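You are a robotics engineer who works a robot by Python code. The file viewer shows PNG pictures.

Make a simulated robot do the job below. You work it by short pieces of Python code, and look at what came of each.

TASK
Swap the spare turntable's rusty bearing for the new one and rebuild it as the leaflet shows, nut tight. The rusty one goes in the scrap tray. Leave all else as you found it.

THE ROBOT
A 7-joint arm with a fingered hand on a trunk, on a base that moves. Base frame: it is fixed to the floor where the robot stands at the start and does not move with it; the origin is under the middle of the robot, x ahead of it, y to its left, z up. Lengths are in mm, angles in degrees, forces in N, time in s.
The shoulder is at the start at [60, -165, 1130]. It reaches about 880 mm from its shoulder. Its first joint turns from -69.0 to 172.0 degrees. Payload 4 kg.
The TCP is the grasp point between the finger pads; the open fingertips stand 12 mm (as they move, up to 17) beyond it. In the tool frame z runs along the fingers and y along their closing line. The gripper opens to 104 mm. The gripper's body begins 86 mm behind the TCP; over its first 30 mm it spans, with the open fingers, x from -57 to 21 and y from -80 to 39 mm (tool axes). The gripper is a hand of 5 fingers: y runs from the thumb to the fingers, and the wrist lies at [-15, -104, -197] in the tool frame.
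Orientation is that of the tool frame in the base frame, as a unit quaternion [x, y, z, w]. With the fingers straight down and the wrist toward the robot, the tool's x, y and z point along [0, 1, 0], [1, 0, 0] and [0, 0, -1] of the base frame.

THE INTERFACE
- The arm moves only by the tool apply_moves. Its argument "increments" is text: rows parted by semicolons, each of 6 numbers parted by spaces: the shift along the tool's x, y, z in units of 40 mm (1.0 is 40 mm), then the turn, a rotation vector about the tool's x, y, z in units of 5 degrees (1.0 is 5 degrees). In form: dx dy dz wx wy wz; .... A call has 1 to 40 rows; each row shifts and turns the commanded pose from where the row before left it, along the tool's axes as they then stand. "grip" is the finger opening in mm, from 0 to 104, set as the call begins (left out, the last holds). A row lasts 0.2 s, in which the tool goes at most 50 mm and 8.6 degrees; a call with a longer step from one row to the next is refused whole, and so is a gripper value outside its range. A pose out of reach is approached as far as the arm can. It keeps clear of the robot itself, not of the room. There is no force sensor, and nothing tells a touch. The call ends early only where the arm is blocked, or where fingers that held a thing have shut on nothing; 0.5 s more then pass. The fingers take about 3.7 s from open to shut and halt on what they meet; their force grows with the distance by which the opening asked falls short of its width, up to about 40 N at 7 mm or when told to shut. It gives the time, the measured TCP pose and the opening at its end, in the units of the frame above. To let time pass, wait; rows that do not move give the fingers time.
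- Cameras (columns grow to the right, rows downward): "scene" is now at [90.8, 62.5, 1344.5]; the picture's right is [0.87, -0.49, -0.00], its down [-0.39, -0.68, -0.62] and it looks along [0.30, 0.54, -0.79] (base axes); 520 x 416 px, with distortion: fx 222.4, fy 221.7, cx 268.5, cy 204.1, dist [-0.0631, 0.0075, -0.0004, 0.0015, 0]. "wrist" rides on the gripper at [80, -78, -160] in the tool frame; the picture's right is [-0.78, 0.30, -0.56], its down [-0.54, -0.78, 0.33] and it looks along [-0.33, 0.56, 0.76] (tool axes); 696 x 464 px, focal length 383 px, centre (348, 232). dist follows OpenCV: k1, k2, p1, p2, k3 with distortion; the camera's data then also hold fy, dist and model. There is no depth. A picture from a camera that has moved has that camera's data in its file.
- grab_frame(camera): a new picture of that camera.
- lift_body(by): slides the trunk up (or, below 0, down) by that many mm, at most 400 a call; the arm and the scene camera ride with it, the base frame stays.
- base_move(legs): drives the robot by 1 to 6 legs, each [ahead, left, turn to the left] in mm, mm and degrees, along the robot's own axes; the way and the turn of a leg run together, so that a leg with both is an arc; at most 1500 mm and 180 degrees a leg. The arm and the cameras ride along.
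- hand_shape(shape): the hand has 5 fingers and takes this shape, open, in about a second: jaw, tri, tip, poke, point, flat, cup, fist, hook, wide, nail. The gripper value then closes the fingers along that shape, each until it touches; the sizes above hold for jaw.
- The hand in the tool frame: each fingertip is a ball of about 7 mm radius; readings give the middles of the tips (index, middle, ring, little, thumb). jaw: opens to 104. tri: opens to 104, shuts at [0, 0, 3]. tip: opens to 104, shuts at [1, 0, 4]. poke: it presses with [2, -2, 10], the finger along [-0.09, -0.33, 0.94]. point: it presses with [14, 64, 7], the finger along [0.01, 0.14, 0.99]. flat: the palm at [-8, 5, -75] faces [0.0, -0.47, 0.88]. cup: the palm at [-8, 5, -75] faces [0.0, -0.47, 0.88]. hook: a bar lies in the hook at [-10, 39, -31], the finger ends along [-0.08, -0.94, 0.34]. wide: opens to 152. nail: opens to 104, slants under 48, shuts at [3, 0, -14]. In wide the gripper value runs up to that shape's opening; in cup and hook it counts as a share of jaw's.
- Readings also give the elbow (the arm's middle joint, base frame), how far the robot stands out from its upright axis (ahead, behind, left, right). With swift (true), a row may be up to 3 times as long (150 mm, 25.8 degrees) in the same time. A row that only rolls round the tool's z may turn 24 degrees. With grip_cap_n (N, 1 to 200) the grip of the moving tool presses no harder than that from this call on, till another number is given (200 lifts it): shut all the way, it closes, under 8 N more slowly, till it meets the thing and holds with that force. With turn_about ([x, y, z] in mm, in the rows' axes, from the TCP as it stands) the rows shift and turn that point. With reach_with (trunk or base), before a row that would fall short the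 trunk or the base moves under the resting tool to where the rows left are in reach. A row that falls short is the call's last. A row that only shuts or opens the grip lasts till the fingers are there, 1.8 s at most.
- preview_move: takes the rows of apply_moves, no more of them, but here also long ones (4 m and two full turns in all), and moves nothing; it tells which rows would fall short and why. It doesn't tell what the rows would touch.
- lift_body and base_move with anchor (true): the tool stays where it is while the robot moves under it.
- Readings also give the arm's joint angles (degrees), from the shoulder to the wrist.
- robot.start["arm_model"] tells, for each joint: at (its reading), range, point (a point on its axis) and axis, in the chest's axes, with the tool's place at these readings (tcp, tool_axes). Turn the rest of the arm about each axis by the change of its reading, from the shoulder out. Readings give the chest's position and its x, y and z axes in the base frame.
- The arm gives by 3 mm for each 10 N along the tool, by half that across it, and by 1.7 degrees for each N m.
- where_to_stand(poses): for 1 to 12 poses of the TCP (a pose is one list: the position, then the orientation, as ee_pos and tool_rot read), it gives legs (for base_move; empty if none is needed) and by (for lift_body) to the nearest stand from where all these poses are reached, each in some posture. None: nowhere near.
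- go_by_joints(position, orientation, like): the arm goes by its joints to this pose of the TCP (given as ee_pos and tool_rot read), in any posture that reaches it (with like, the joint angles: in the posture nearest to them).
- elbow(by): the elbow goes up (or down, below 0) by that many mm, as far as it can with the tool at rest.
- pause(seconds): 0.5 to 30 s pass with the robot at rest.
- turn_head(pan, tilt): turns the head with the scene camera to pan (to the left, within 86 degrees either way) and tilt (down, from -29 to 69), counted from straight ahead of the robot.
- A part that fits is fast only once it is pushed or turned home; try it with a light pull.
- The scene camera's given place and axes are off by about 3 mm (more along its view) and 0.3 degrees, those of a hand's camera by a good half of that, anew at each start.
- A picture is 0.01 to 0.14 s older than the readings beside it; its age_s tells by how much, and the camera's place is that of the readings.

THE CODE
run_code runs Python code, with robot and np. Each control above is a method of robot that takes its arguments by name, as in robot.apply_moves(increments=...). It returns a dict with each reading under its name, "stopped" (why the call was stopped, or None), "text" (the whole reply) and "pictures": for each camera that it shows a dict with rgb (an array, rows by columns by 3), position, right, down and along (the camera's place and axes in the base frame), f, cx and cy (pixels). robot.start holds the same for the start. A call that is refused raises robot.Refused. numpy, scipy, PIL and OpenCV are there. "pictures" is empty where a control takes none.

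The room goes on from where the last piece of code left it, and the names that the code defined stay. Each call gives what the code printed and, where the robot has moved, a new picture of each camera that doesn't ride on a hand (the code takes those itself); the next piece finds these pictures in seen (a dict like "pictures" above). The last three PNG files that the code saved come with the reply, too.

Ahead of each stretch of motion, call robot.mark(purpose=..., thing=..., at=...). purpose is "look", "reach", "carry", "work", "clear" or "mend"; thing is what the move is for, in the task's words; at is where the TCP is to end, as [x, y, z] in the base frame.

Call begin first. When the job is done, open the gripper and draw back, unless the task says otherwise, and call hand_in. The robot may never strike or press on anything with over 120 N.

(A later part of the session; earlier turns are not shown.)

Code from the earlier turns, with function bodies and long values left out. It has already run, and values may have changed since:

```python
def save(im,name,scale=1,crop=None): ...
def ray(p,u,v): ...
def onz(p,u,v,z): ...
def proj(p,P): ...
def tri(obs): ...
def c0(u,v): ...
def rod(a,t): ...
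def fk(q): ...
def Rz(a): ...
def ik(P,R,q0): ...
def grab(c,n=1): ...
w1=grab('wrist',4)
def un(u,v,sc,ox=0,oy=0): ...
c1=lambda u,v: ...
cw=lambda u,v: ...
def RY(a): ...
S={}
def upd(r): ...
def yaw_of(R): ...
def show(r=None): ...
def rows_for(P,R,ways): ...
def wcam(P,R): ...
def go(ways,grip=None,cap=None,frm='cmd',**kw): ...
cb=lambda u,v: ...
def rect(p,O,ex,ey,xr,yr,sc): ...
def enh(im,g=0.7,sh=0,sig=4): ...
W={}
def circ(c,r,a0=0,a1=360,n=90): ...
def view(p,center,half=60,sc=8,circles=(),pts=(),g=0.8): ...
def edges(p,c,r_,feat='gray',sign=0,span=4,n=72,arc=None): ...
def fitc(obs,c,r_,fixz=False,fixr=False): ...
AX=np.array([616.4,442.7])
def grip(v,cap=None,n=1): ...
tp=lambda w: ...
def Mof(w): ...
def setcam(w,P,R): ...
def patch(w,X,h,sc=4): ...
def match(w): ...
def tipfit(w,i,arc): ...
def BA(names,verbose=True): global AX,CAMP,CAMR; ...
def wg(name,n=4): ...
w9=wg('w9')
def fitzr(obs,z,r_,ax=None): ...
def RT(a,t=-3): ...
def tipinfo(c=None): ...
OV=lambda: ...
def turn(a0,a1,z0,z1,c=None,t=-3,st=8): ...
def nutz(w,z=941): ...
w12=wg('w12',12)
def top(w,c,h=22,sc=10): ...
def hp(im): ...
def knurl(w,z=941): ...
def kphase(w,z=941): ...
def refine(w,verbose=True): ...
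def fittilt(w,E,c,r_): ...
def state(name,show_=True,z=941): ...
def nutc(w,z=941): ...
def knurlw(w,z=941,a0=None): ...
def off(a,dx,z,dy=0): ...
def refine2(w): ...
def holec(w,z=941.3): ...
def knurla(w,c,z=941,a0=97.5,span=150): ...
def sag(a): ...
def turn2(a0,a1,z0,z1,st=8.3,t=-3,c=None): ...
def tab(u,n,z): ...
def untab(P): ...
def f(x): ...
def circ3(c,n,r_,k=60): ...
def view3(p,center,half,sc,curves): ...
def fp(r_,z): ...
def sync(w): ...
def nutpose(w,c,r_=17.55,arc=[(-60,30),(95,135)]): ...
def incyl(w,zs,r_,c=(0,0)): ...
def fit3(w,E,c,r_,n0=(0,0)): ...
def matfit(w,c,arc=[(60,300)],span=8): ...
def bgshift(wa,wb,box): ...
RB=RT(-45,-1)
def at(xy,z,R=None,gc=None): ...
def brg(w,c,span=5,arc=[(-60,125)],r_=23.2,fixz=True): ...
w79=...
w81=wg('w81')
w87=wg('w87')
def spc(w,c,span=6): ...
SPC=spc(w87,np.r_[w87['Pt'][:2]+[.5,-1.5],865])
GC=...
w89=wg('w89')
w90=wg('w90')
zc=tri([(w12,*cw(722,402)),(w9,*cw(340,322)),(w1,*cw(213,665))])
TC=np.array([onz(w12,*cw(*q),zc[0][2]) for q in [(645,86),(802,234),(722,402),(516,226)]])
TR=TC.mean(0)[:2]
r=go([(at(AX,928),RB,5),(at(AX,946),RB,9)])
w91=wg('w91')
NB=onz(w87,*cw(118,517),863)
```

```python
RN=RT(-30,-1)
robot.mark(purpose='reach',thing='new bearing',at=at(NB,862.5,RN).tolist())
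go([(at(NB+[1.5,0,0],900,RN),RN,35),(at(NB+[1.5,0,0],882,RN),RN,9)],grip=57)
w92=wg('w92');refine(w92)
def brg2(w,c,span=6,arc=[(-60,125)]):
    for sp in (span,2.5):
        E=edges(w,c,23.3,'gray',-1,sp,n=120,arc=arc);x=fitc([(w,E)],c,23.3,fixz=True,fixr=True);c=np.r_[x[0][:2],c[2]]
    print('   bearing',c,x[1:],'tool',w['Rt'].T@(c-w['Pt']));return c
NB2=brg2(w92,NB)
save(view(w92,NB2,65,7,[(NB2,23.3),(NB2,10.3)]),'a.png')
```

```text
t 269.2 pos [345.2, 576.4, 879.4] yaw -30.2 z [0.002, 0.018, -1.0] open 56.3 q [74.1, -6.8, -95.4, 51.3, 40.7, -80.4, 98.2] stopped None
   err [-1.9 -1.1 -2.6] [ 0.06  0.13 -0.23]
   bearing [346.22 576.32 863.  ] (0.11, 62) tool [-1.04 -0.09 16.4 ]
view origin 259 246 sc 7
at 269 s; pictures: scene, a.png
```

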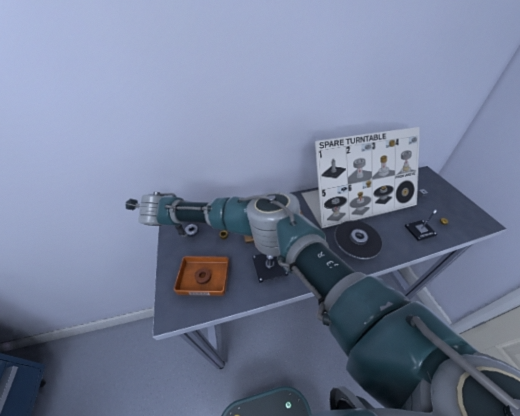

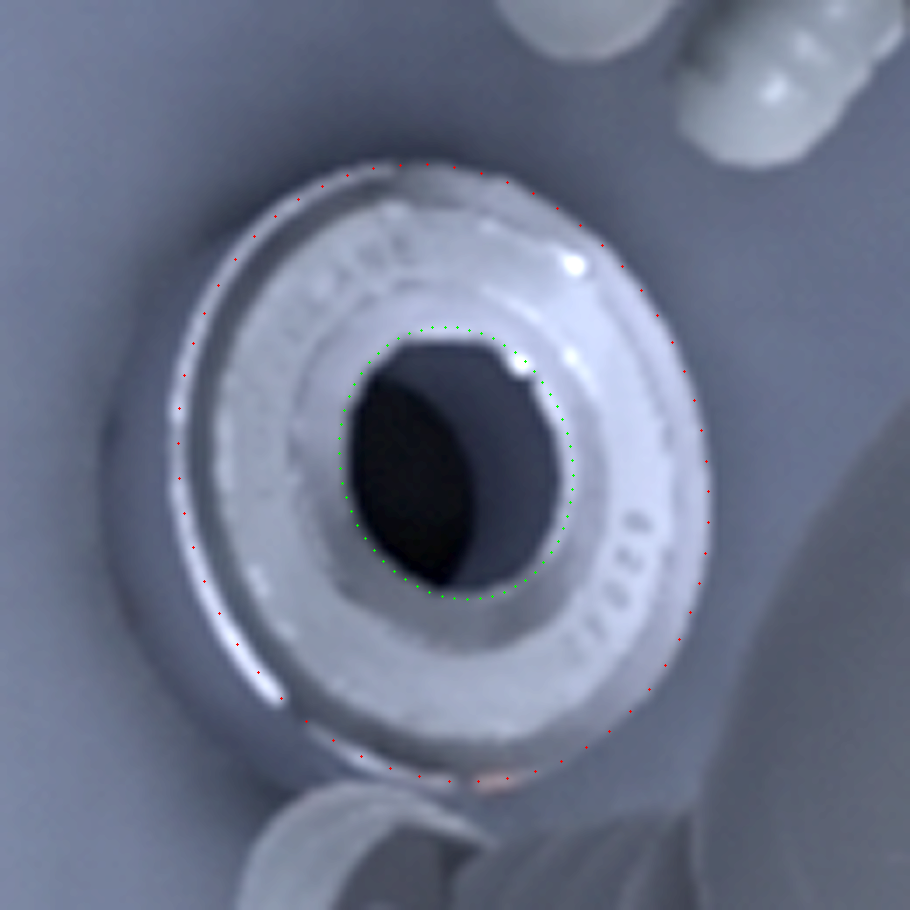

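```python
sync(w92)
robot.mark(purpose='reach',thing='new bearing',at=at(NB2,861,RN).tolist())
go([(at(NB2,867,RN),RN,6.5),(at(NB2,860.8,RN),RN,3.1)])
w93=wg('w93');refine(w93);brg2(w93,NB2);tipinfo(NB2)
save(np.hstack([view3(w,w['Pt'],70,6,incyl(w,[-1.5],[23.3],GC)) for w in (w81,w93)]),'a.png')
```

```text
t 270.3 pos [348.4, 577.6, 863.4] yaw -30.2 z [0.004, 0.018, -1.0] open 56.4 q [71.1, -7.2, -93.0, 49.3, 36.8, -79.5, 97.1] stopped None
   err [1.9 0.1 2.6] [ 0.04  0.02 -0.23]
   bearing [348.37 577.74 863.  ] (0.14, 55) tool [0.07 0.12 0.4 ]
   tips r,z [(37.3, 859.8), (39.1, 859.8), (35.7, 859.6)]
view origin 269 234 sc 6
view origin 269 234 sc 6
at 270 s; pictures: scene, a.png
```

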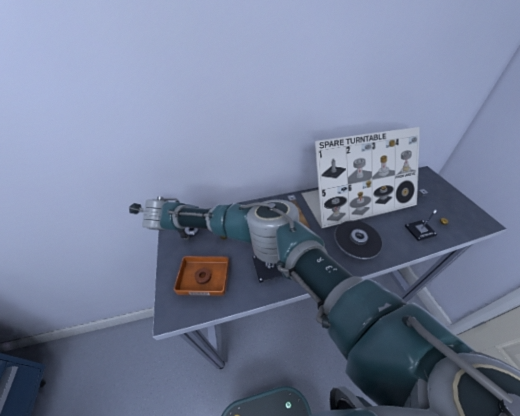

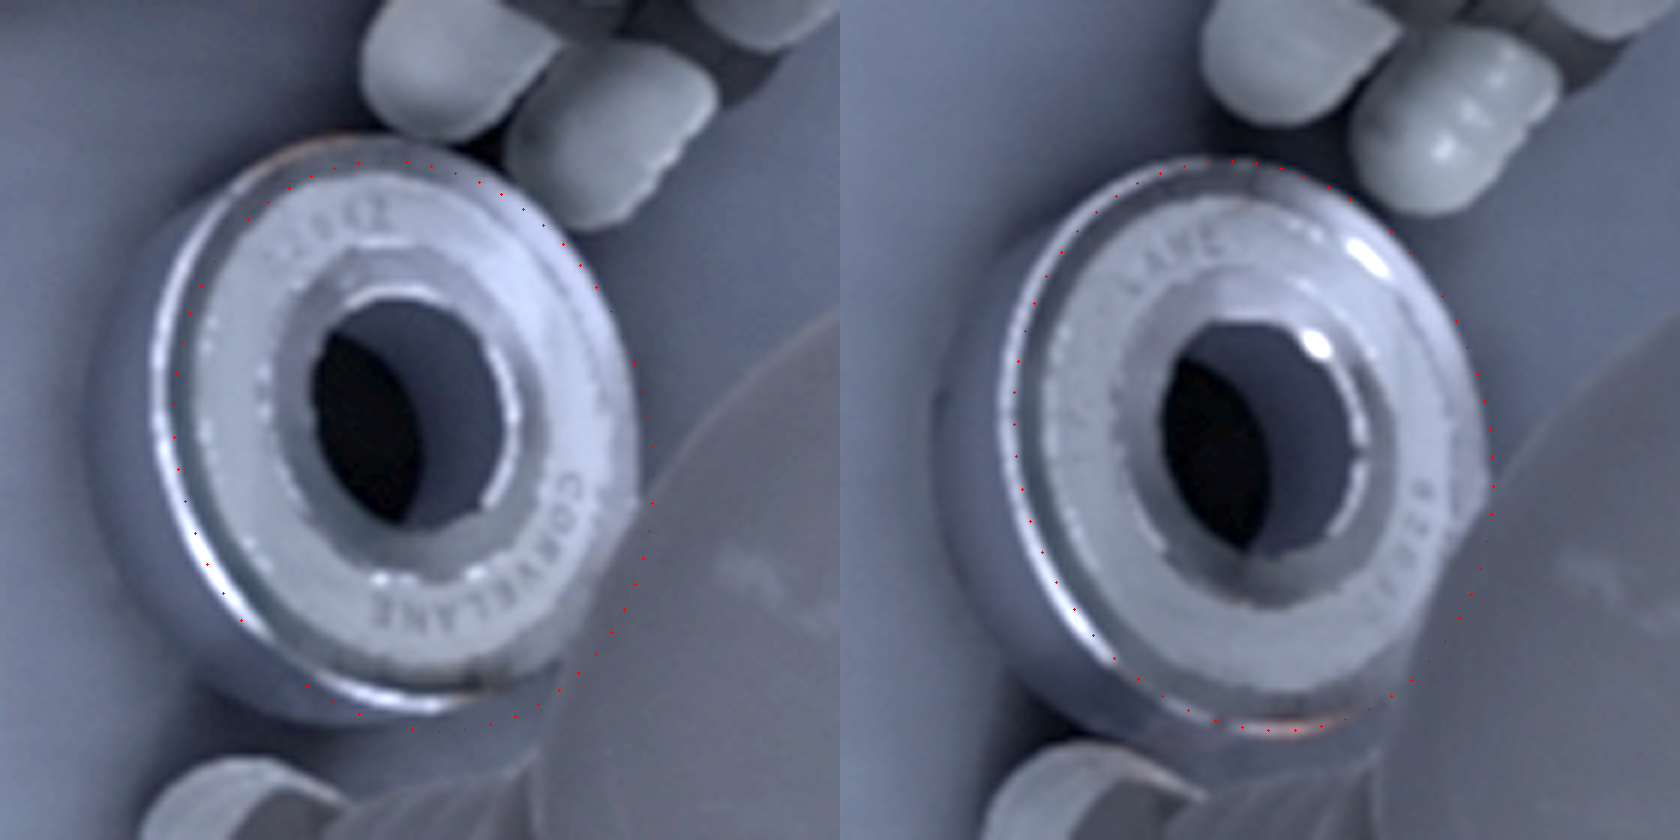

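```python
grip(0,cap=6)
w94=wg('w94');refine(w94)
robot.mark(purpose='carry',thing='new bearing',at=at(AX,940).tolist())
if S['r']['opening']<44:
    go([(at(NB2,876,RN),RN,5)])
w95=wg('w95');refine(w95)
save(np.hstack([view3(w,w['Pt'],70,6,incyl(w,[-1,13],[23.3,23.3],GC)) for w in (w94,w95)]),'a.png')
```

```text
t 271.8 pos [348.1, 577.4, 863.4] yaw -30.1 z [0.002, 0.018, -1.0] open 39.4 q [71.1, -7.3, -93.0, 49.2, 36.9, -79.4, 97.0] stopped None
   tips [[8.4, 24.7, 3.4], [-7.0, 25.1, 3.8], [-25.3, -7.4, -58.6], [-36.0, -8.1, -66.5], [-0.1, -31.3, 3.4]] err [ 1.6 -0.1  2.6]
t 273.0 pos [346.1, 578.9, 876.9] yaw -30.1 z [0.004, 0.018, -1.0] open 39.1 q [72.2, -6.8, -92.1, 50.8, 37.2, -81.1, 96.7] stopped None
   err [-0.4  1.4  0.9] [ 0.04  0.01 -0.11]
view origin 269 234 sc 6
view origin 269 234 sc 6
at 273 s; pictures: scene, a.png
```

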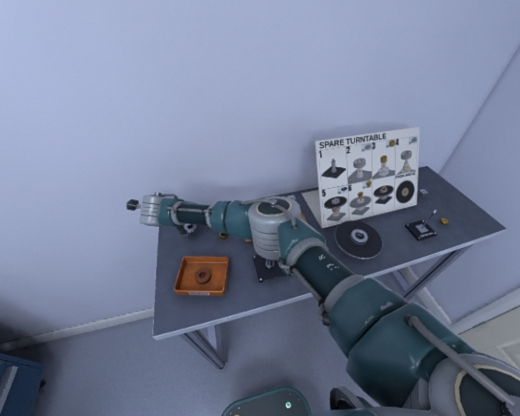

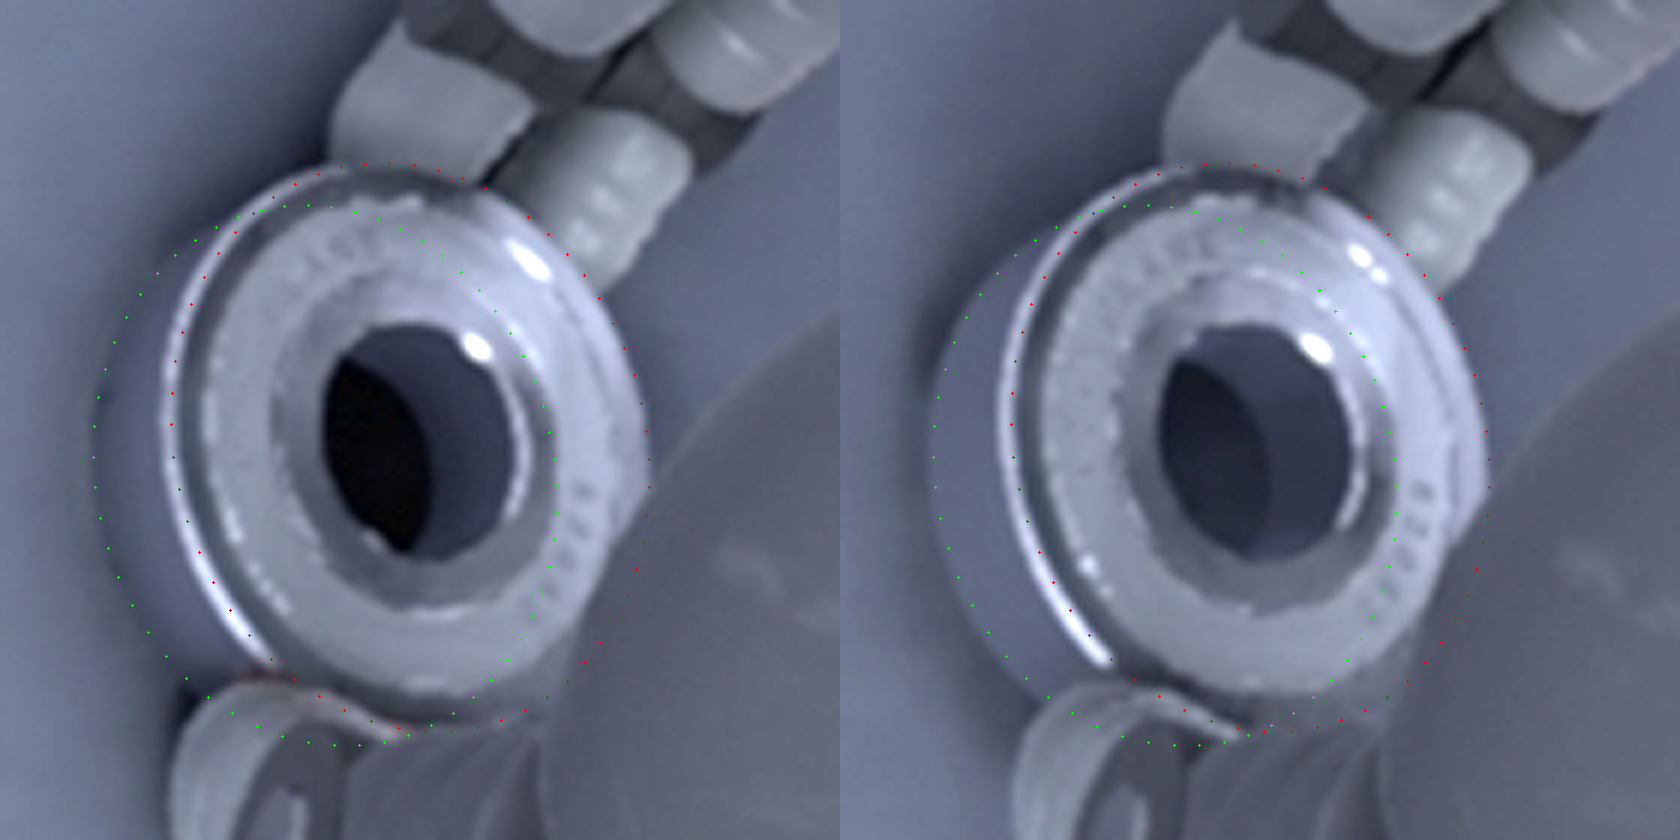

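```python
GC=np.array([0.4,-1.3,0])
robot.mark(purpose='carry',thing='new bearing',at=at(AX,927).tolist())
go([(at(NB2[:2]*.93+AX*.07,915,RN),RN,20),(at(NB2[:2]*.12+AX*.88,950),RB,28),(at(AX,946),RB,14),(at(AX,940),RB,6)])
w96=wg('w96');refine(w96)
def inhand(w,z,gc=None,r_=23.3,arc=[(-5,25),(95,130)]):
    c=w['Pt']+w['Rt']@np.r_[(GC if gc is None else gc)[:2],z];return brg2(w,c,4,arc)
c=inhand(w96,-1);print('off axis',c[:2]-AX)
save(np.hstack([view3(w,w['Pt'],70,6,incyl(w,[-1,13],[23.3,23.3],GC)) for w in (w95,w96)]),'a.png')
```

```text
t 277.3 pos [622.1, 444.7, 943.5] yaw -45.0 z [0.008, 0.014, -1.0] open 38.9 q [80.9, 39.3, -99.9, 123.6, 46.3, -106.3, 129.4] stopped None
   err [1.2 1.1 3.5] [-0.04  0.04  0.02]
   refined [622.83 445.3  943.82] [ 0.73  0.6   0.32  0.03 -0.02 -0.04] 12 px rms 0.09
   bearing [621.37 444.76 944.8 ] (0.06, 19) tool [ 0.99 -1.18 -1.  ]
off axis [1.45 2.07]
view origin 269 234 sc 6
view origin 269 234 sc 6
at 277 s; pictures: scene, a.png
```

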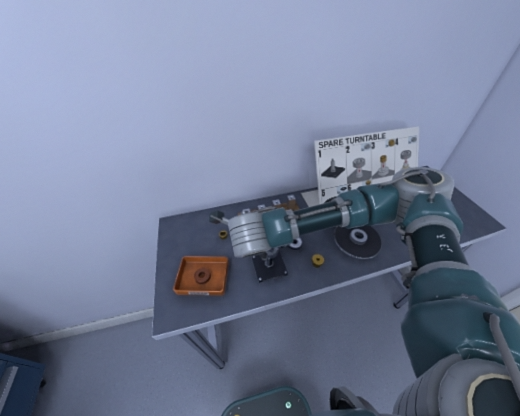

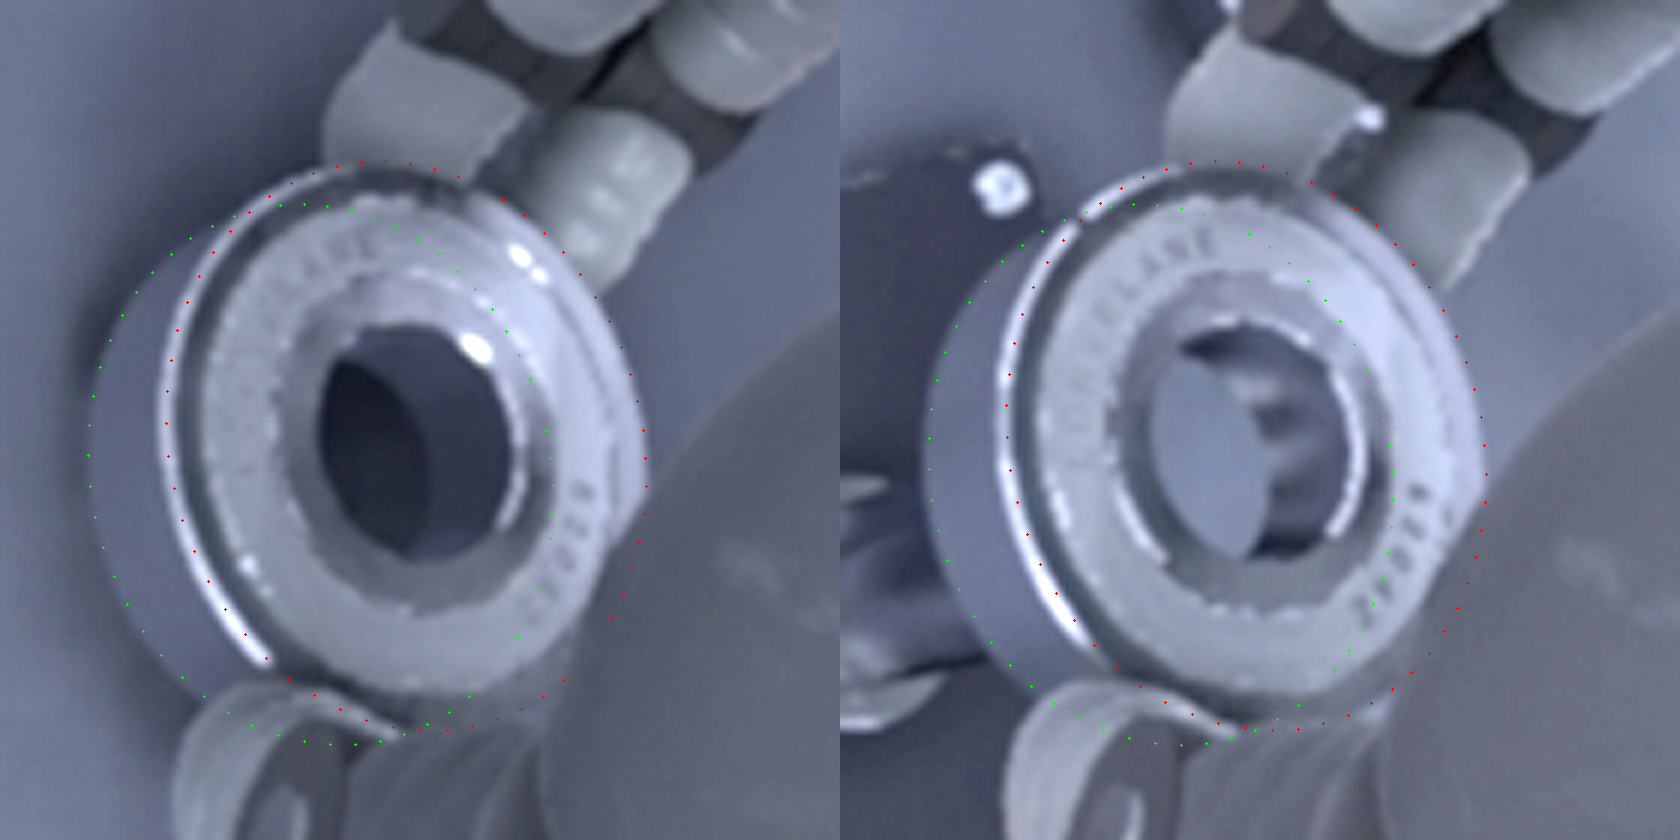

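```python
sync(w96);GC=np.array([0.8,-1.3,0])
go([(at(AX,936),RB,4),(at(AX,926),RB,3.4)])
w97=wg('w97');refine(w97);c=inhand(w97,-1);print('off axis',c[:2]-AX)
save(np.hstack([view3(w79,w79['Pt'],45,9,[circ([*AX,920],4)]),view3(w97,w97['Pt'],45,9,[circ([*AX,920],4)]+incyl(w97,[-1,13],[10.3,10],GC))]),'a.png')
```

```text
t 278.9 pos [618.6, 444.6, 925.2] yaw -45.0 z [0.01, 0.014, -1.0] open 38.9 q [78.7, 38.3, -101.0, 122.2, 44.0, -105.3, 130.2] stopped None
   err [-2.7  1.2 -0.8] [-0.07 -0.07  0.02]
   refined [618.99 443.92 924.96] [ 0.39 -0.68 -0.24 -0.03  0.07 -0.04] 11 px rms 0.09
   bearing [617.5  443.41 925.94] (0.06, 18) tool [ 1.03 -1.17 -1.  ]
off axis [-2.42  0.72]
view origin 294 259 sc 9
view origin 294 259 sc 9
at 279 s; pictures: scene, a.png
```

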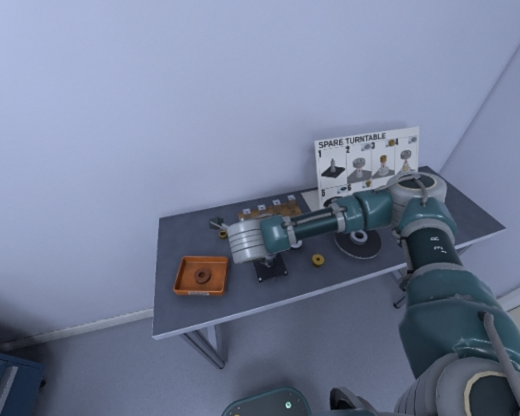

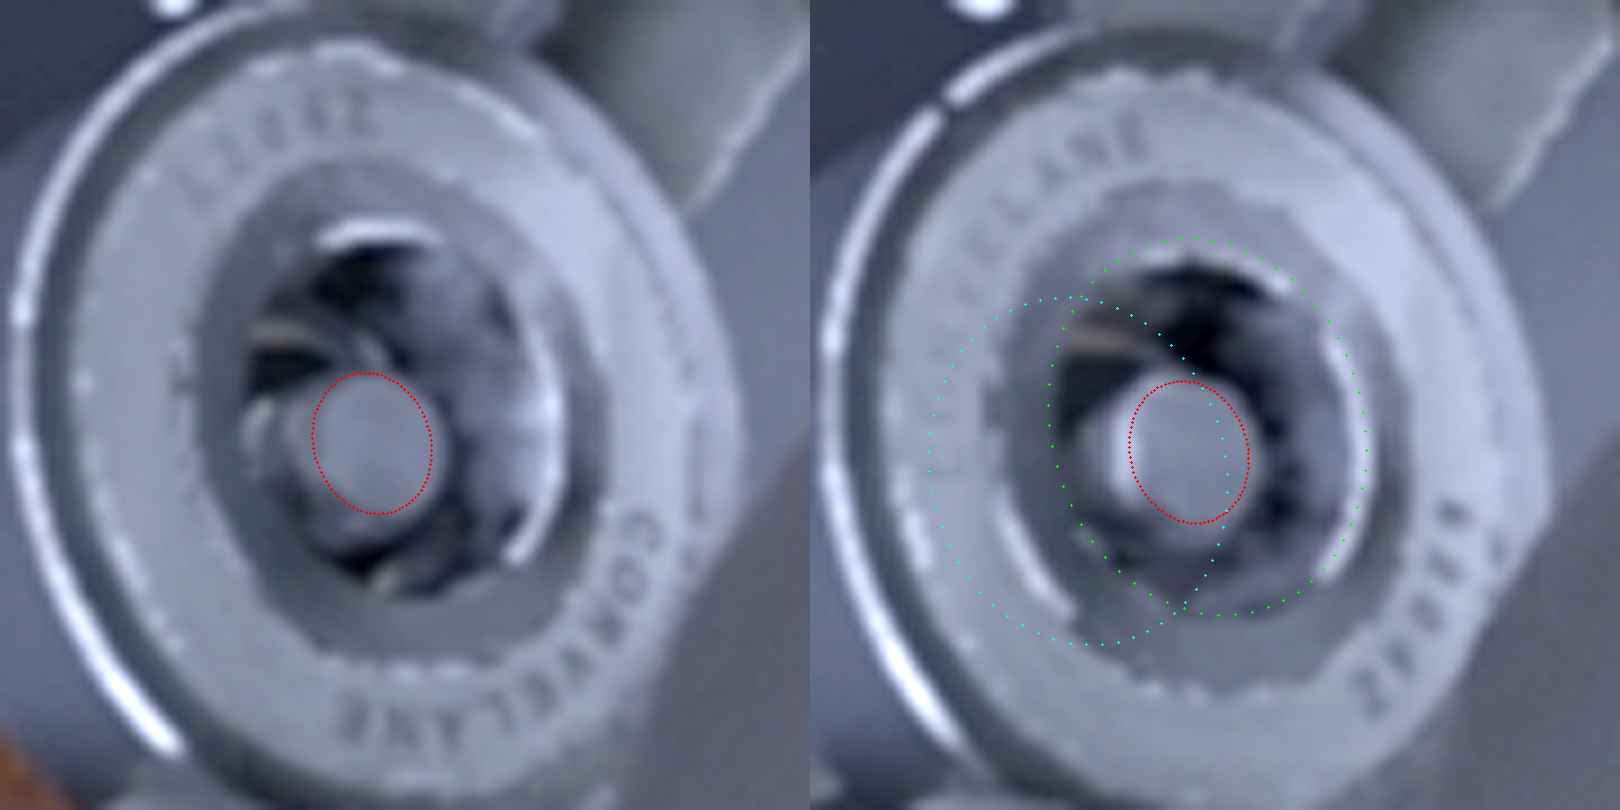

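```python
AX2=AX+[0.15,0.0]
def centre(fn,name,tol=0.6,gain=0.75,n=3,c=None):
    for i in range(n):
        d=AX2-c[:2]
        if np.linalg.norm(d)<tol:break
        go([(S['CP']+np.r_[d*gain,0],S['CR'],1.0)])
        w=wg(name);refine(w);c=fn(w);print('off axis',c[:2]-AX2)
    return c
c=centre(lambda w:inhand(w,-1),'w98',c=c)
w98=W['w98']
save(view3(w98,w98['Pt'],45,9,[circ([*AX,920],4)]+incyl(w98,[-1,13],[10.3,10],GC)),'a.png')
```

```text
t 279.6 pos [621.4, 442.7, 924.9] yaw -45.0 z [0.008, 0.014, -1.0] open 38.9 q [78.6, 38.8, -101.2, 122.7, 43.7, -105.3, 130.3] stopped None
   err [-1.8 -0.2 -1.1] [-0.04  0.04  0.02]
   refined [622.05 442.53 924.53] [ 0.65 -0.17 -0.37 -0.05 -0.02 -0.03] 11 px rms 0.11
   bearing [620.57 442.01 925.51] (0.07, 18) tool [ 1.02 -1.18 -1.  ]
off axis [ 0.5  -0.68]
t 280.0 pos [621.3, 442.7, 924.9] yaw -45.0 z [0.008, 0.014, -1.0] open 38.9 q [78.6, 38.8, -101.2, 122.7, 43.8, -105.3, 130.3] stopped None
   err [-1.5 -0.7 -1.1] [-0.04  0.04  0.02]
   refined [622.08 442.47 924.42] [ 0.78 -0.23 -0.48 -0.05 -0.01 -0.03] 11 px rms 0.10
   bearing [620.59 441.93 925.4 ] (0.06, 18) tool [ 1.01 -1.2  -1.  ]
off axis [ 0.52 -0.76]
t 280.5 pos [620.4, 443.0, 924.3] yaw -45.0 z [0.008, 0.014, -1.0] open 38.9 q [78.6, 38.5, -101.1, 122.5, 43.9, -105.4, 130.3] stopped None
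   err [-2.  -1.  -1.7] [-0.04  0.04  0.02]
   refined [620.49 442.98 924.62] [ 0.09 -0.02  0.32 -0.02 -0.    0.  ] 12 px rms 0.11
   bearing [619.   442.46 925.6 ] (0.07, 18) tool [ 1.02 -1.19 -1.  ]
off axis [-1.07 -0.23]
view origin 294 259 sc 9
at 281 s; pictures: scene, a.png
```

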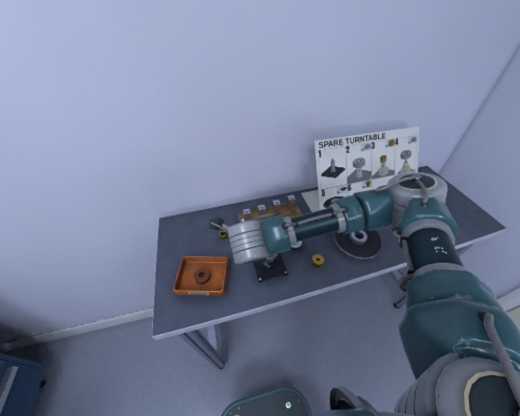

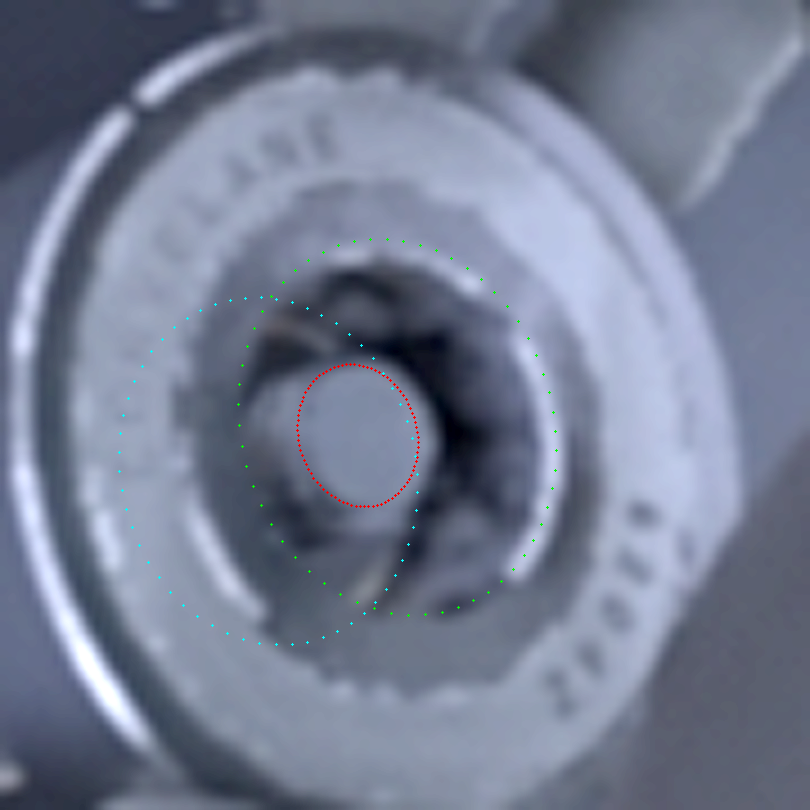

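```python
robot.mark(purpose='carry',thing='new bearing',at=at(AX,880).tolist())
go([(S['CP']+[0.5,0,-1.2],RB,1.4),(S['CP']+[0.5,0,-7],RB,1.2)])
w99=wg('w99');refine(w99);c=inhand(w99,-1);print(c[:2]-AX2)
save(np.hstack([view3(w,w['Pt'],70,6,incyl(w,[-1,13],[23.3,23.3],GC)) for w in (w98,w99)]),'a.png')
```

```text
t 282.0 pos [620.1, 444.2, 917.6] yaw -45.0 z [0.01, 0.014, -1.0] open 38.9 q [78.0, 38.5, -101.4, 121.8, 43.1, -104.6, 130.1] stopped None
   err [-2.8  0.2 -1.4] [-0.07 -0.07  0.02]
   refined [620.99 444.35 918.08] [ 0.89  0.15  0.48 -0.01  0.06 -0.04] 10 px rms 0.08
   bearing [619.74 443.48 919.06] (0.1, 19) tool [ 0.63 -1.36 -1.  ]
[-0.33  0.79]
view origin 269 234 sc 6
view origin 269 234 sc 6
at 282 s; pictures: scene, a.png
```

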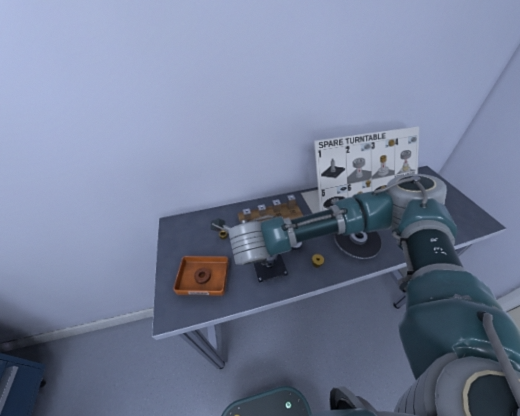

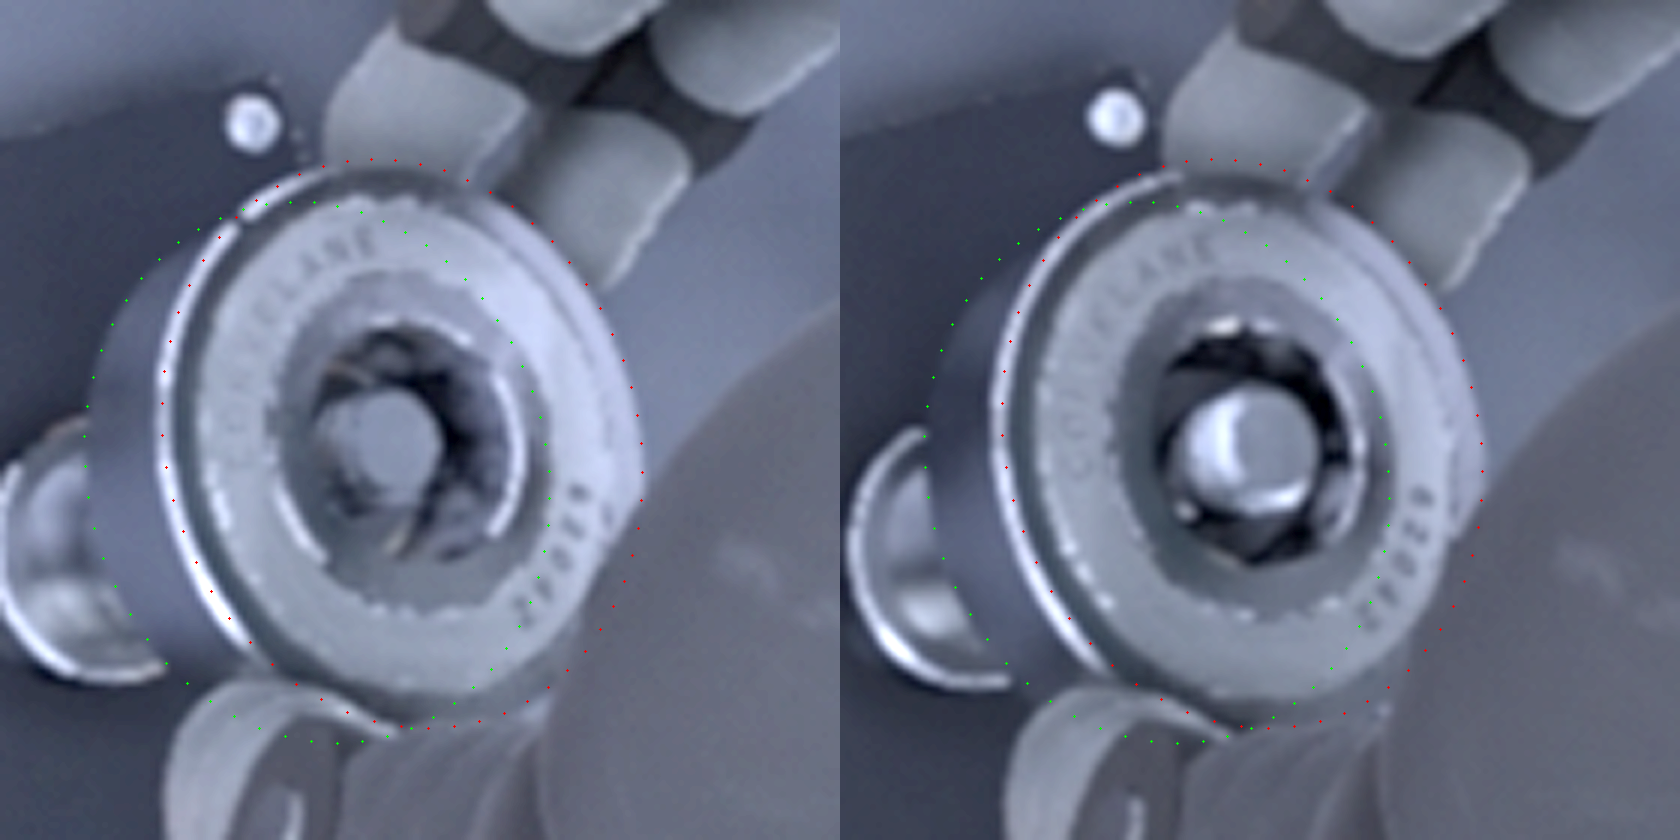

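```python
XY=S['CP'][:2]+[-0.3,-0.9]
go([([*XY,914],RB,1.7),([*XY,902],RB,3)])
if S['P'][2]<903.5 and S['r']['opening']>36:
    go([([*XY,885],RB,4.3),([*XY,879],RB,2)])
w100=wg('w100');refine(w100);c=brg2(w100,np.r_[AX,880.7],4,[(-5,25),(95,130)]);print(c[:2]-AX2)
save(np.hstack([view(w,[*AX,885],70,6,[([*AX,881],23.3),([*AX,867],23.3),([*AX,908.5],10),([*AX,920],4)]) for w in (w89,w100)]),'a.png')
```

```text
t 283.8 pos [620.4, 442.7, 900.9] yaw -45.1 z [0.01, 0.014, -1.0] open 38.4 q [76.6, 37.9, -103.2, 120.8, 41.1, -103.4, 131.4] stopped None
   err [-2.2 -0.4 -1.1] [-0.07 -0.07 -0.09]
t 285.5 pos [620.1, 442.8, 881.0] yaw -45.0 z [0.008, 0.014, -1.0] open 38.9 q [74.3, 37.4, -104.3, 118.8, 38.5, -101.6, 131.7] stopped None
   err [-2.5 -0.3  2. ] [-0.04  0.04  0.02]
   refined [620.62 442.86 880.17] [ 0.52  0.06 -0.83  0.    0.05 -0.04] 8 px rms 0.11
   bearing [619.92 443.04 880.7 ] (0.06, 11) tool [ 0.69 -0.19 -0.53]
[-0.15  0.35]
view origin 278 232 sc 6
view origin 273 233 sc 6
at 286 s; pictures: scene, a.png
```

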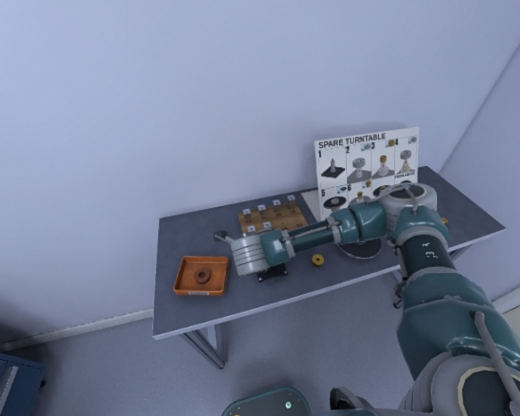

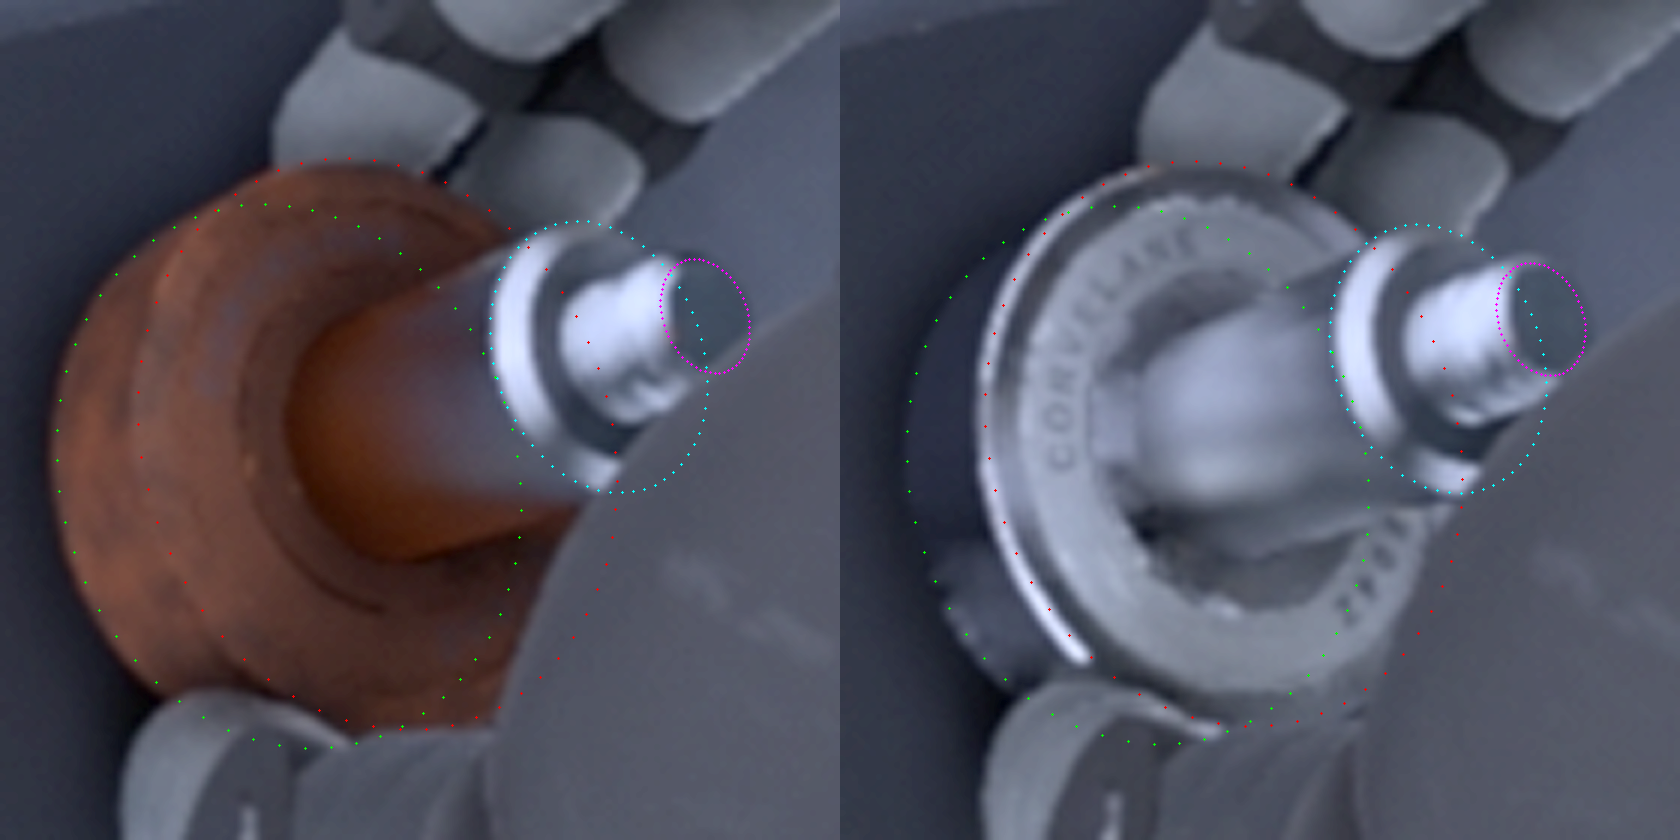

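```python
robot.mark(purpose='clear',thing='new bearing',at=at(AX,940).tolist())
go([([*XY,881],RB,0.5)],grip=54,cap=12)
if S['r']['opening']>49:
    S['CP']=S['CP']+[-1.5,0,-1];GC=np.array([-0.5,-1.0,0])
    go([(at(AX,940),RB,20)])
    robot.mark(purpose='reach',thing='spacer',at=at(SPC,863).tolist())
    go([(at(SPC[:2]*.85+AX*.15+[1.5,0],925),RB,35),(at(SPC+[1.5,0,0],900),RB,20),(at(SPC+[1.5,0,0],884),RB,8)],grip=38)
    w101=wg('w101');refine(w101);SP2=spc(w101,SPC);SP2=spc(w101,SP2,3)
    save(view(w101,SP2,60,7,[(SP2,13.7)]),'a.png')
```

```text
t 287.4 pos [620.3, 442.5, 880.5] yaw -45.0 z [0.01, 0.014, -1.0] open 54.1 q [74.2, 37.4, -104.3, 118.8, 38.5, -101.7, 131.7] stopped None
   err [-2.3 -0.6 -0.5] [-0.07 -0.07  0.02]
t 288.6 pos [620.4, 442.8, 940.4] yaw -45.0 z [0.01, 0.014, -1.0] open 54.1 q [80.1, 38.8, -99.9, 123.6, 45.8, -106.6, 129.9] stopped None
   err [ 0.4 -1.   0.4] [-0.07 -0.07  0.02]
t 290.8 pos [461.7, 557.0, 885.6] yaw -45.0 z [0.008, 0.014, -1.0] open 38.6 q [77.0, 10.4, -99.3, 76.5, 45.4, -92.8, 117.2] stopped None
   err [-0.9 -0.3  1.6] [-0.04  0.04  0.02]
   spacer (array([462.66, 555.91, 865.  ,  13.6 ]), 0.06, 66) tool [-1.39 -0.79 20.59]
   spacer (array([462.67, 555.9 , 865.  ,  13.59]), 0.07, 66) tool [-1.4  -0.8  20.59]
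view origin 260 254 sc 7
at 291 s; pictures: scene, a.png
```

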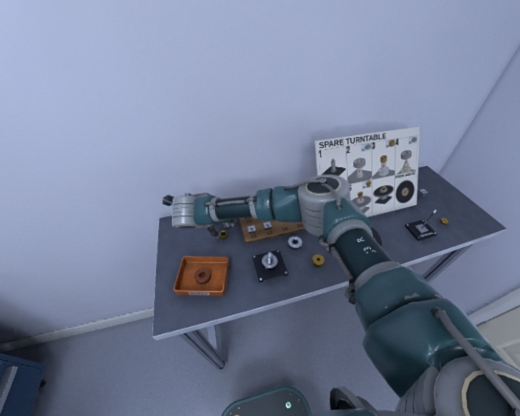

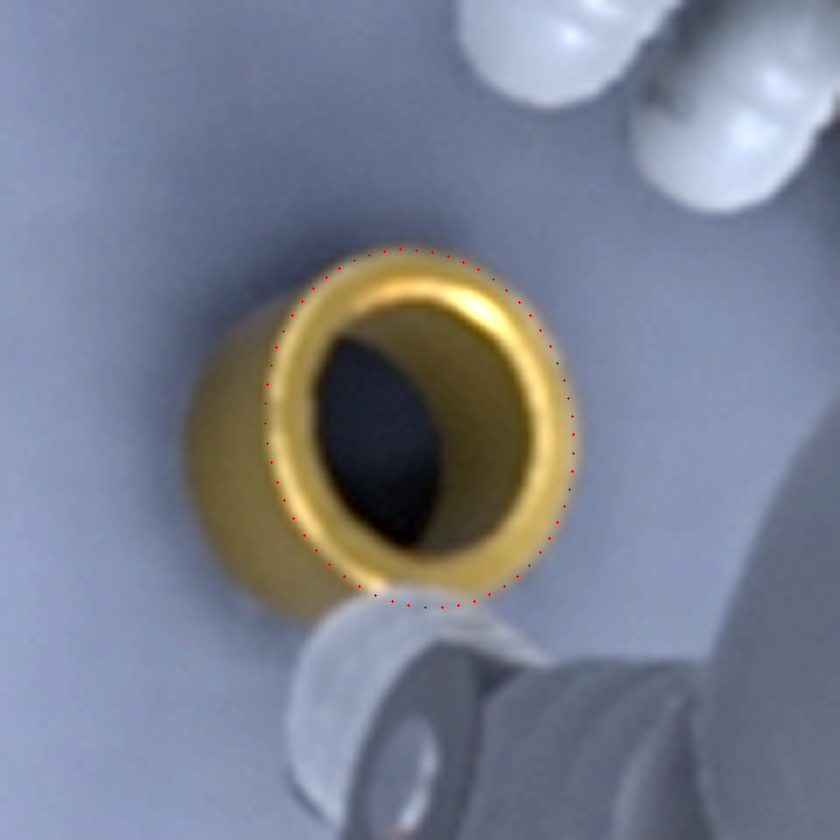

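```python
sync(w101)
robot.mark(purpose='reach',thing='spacer',at=at(SP2,862.8).tolist())
go([(at(SP2,870),RB,8),(at(SP2,862.8),RB,3.6)])
w102=wg('w102');refine(w102);c=spc(w102,SP2)
d=w102['Rt'].T@(c-w102['Pt'])
if np.linalg.norm(d[:2]-GC[:2])<2.5:
    grip(0,cap=4)
    w103=wg('w103');refine(w103)
    robot.mark(purpose='carry',thing='spacer',at=at(AX,938).tolist())
    go([(at(SP2,876),RB,5)])
    w104=wg('w104');refine(w104)
    save(np.hstack([view3(w,w['Pt'],60,7,incyl(w,[-2,14],[13.8,14],GC)) for w in (w103,w104)]),'a.png')
```

```text
t 292.2 pos [464.4, 556.4, 862.0] yaw -45.0 z [0.006, 0.015, -1.0] open 38.6 q [74.8, 10.2, -100.0, 74.9, 43.7, -90.9, 117.7] stopped None
   err [ 1.7 -0.6 -0.8] [-0.01  0.15  0.02]
   refined [463.8  557.   862.19] [-0.6   0.6   0.19 -0.09 -0.08 -0.02] 2 px rms 0.25
   spacer (array([461.59, 556.22, 864.49,  13.66]), 0.07, 66) tool [ 1.51 -1.76 -2.33]
t 293.9 pos [464.6, 556.3, 862.1] yaw -45.0 z [0.008, 0.012, -1.0] open 20.1 q [74.8, 10.2, -100.0, 74.9, 43.7, -90.9, 117.6] stopped None
   tips [[8.4, 15.4, 3.5], [-8.8, 15.0, 4.4], [-25.4, -6.4, -60.5], [-36.7, -8.0, -65.7], [-0.2, -20.5, 2.9]] err [ 1.9 -0.7 -0.7]
t 295.0 pos [464.7, 557.5, 875.4] yaw -45.0 z [0.008, 0.014, -1.0] open 18.8 q [75.7, 10.6, -99.2, 76.2, 44.2, -92.3, 117.3] stopped None
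   err [ 2.   0.5 -0.6] [-0.04  0.04  0.02]
view origin 279 244 sc 7
view origin 279 244 sc 7
at 295 s; pictures: scene, a.png
```

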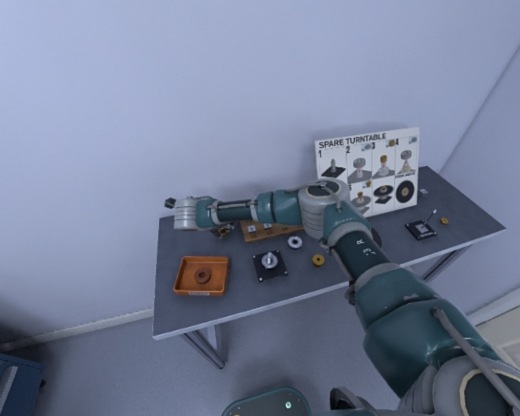

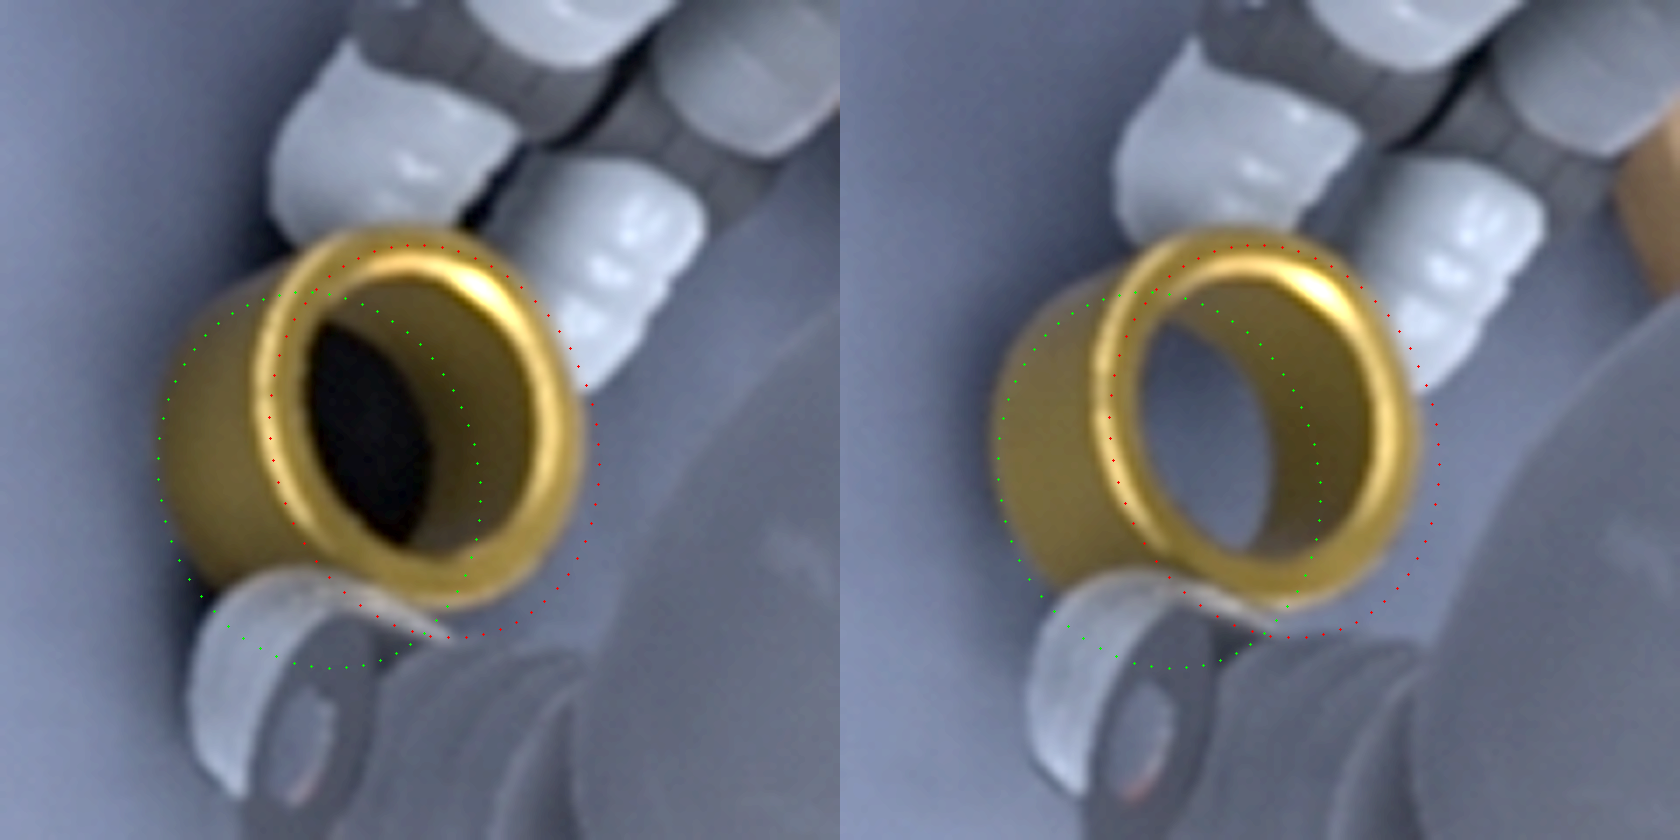

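```python
def spin(w):
    c=w['Pt']+w['Rt']@np.r_[GC[:2],-2.4];c=spc(w,c,5);return spc(w,c,2.5)
c=spin(w104);GC=np.r_[(w104['Rt'].T@(c-w104['Pt']))[:2],0]
S['CP']=S['CP']+[1.2,0.4,-0.6]
go([(at(SP2[:2]*.9+AX*.1,915),RB,22),(at(SP2[:2]*.15+AX*.85,950),RB,28),(at(AX,946),RB,14),(at(AX,938),RB,4),(at(AX,927.5),RB,3.5)])
w105=wg('w105');refine(w105);c=spin(w105);print('off axis',c[:2]-AX2)
save(view3(w105,w105['Pt'],45,9,[circ([*AX,920],4)]+incyl(w105,[-2.4,13.6],[13.7,14],GC)),'a.png')
```

```text
spacer (array([462.65, 557.77, 877.83,  13.65]), 0.11, 52) tool [ 1.91 -0.76 -2.44]
   spacer (array([462.81, 558.01, 877.81,  13.47]), 0.08, 63) tool [ 1.89 -0.48 -2.42]
t 299.0 pos [620.4, 440.5, 927.6] yaw -45.0 z [0.008, 0.014, -1.0] open 19.7 q [79.4, 38.6, -101.4, 123.1, 44.6, -105.6, 130.7] stopped None
   err [-1.4 -1.6  0.1] [-0.04  0.04  0.02]
   refined [621.02 441.19 927.84] [ 0.62  0.69  0.24  0.02  0.   -0.02] 11 px rms 0.09
   spacer (array([619.09, 441.98, 929.96,  13.54]), 0.13, 66) tool [ 2.07 -0.26 -2.12]
   spacer (array([619.07, 441.97, 930.24,  13.54]), 0.12, 66) tool [ 2.08 -0.28 -2.4 ]
off axis [-1.   -0.72]
view origin 294 259 sc 9
at 299 s; pictures: scene, a.png
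```

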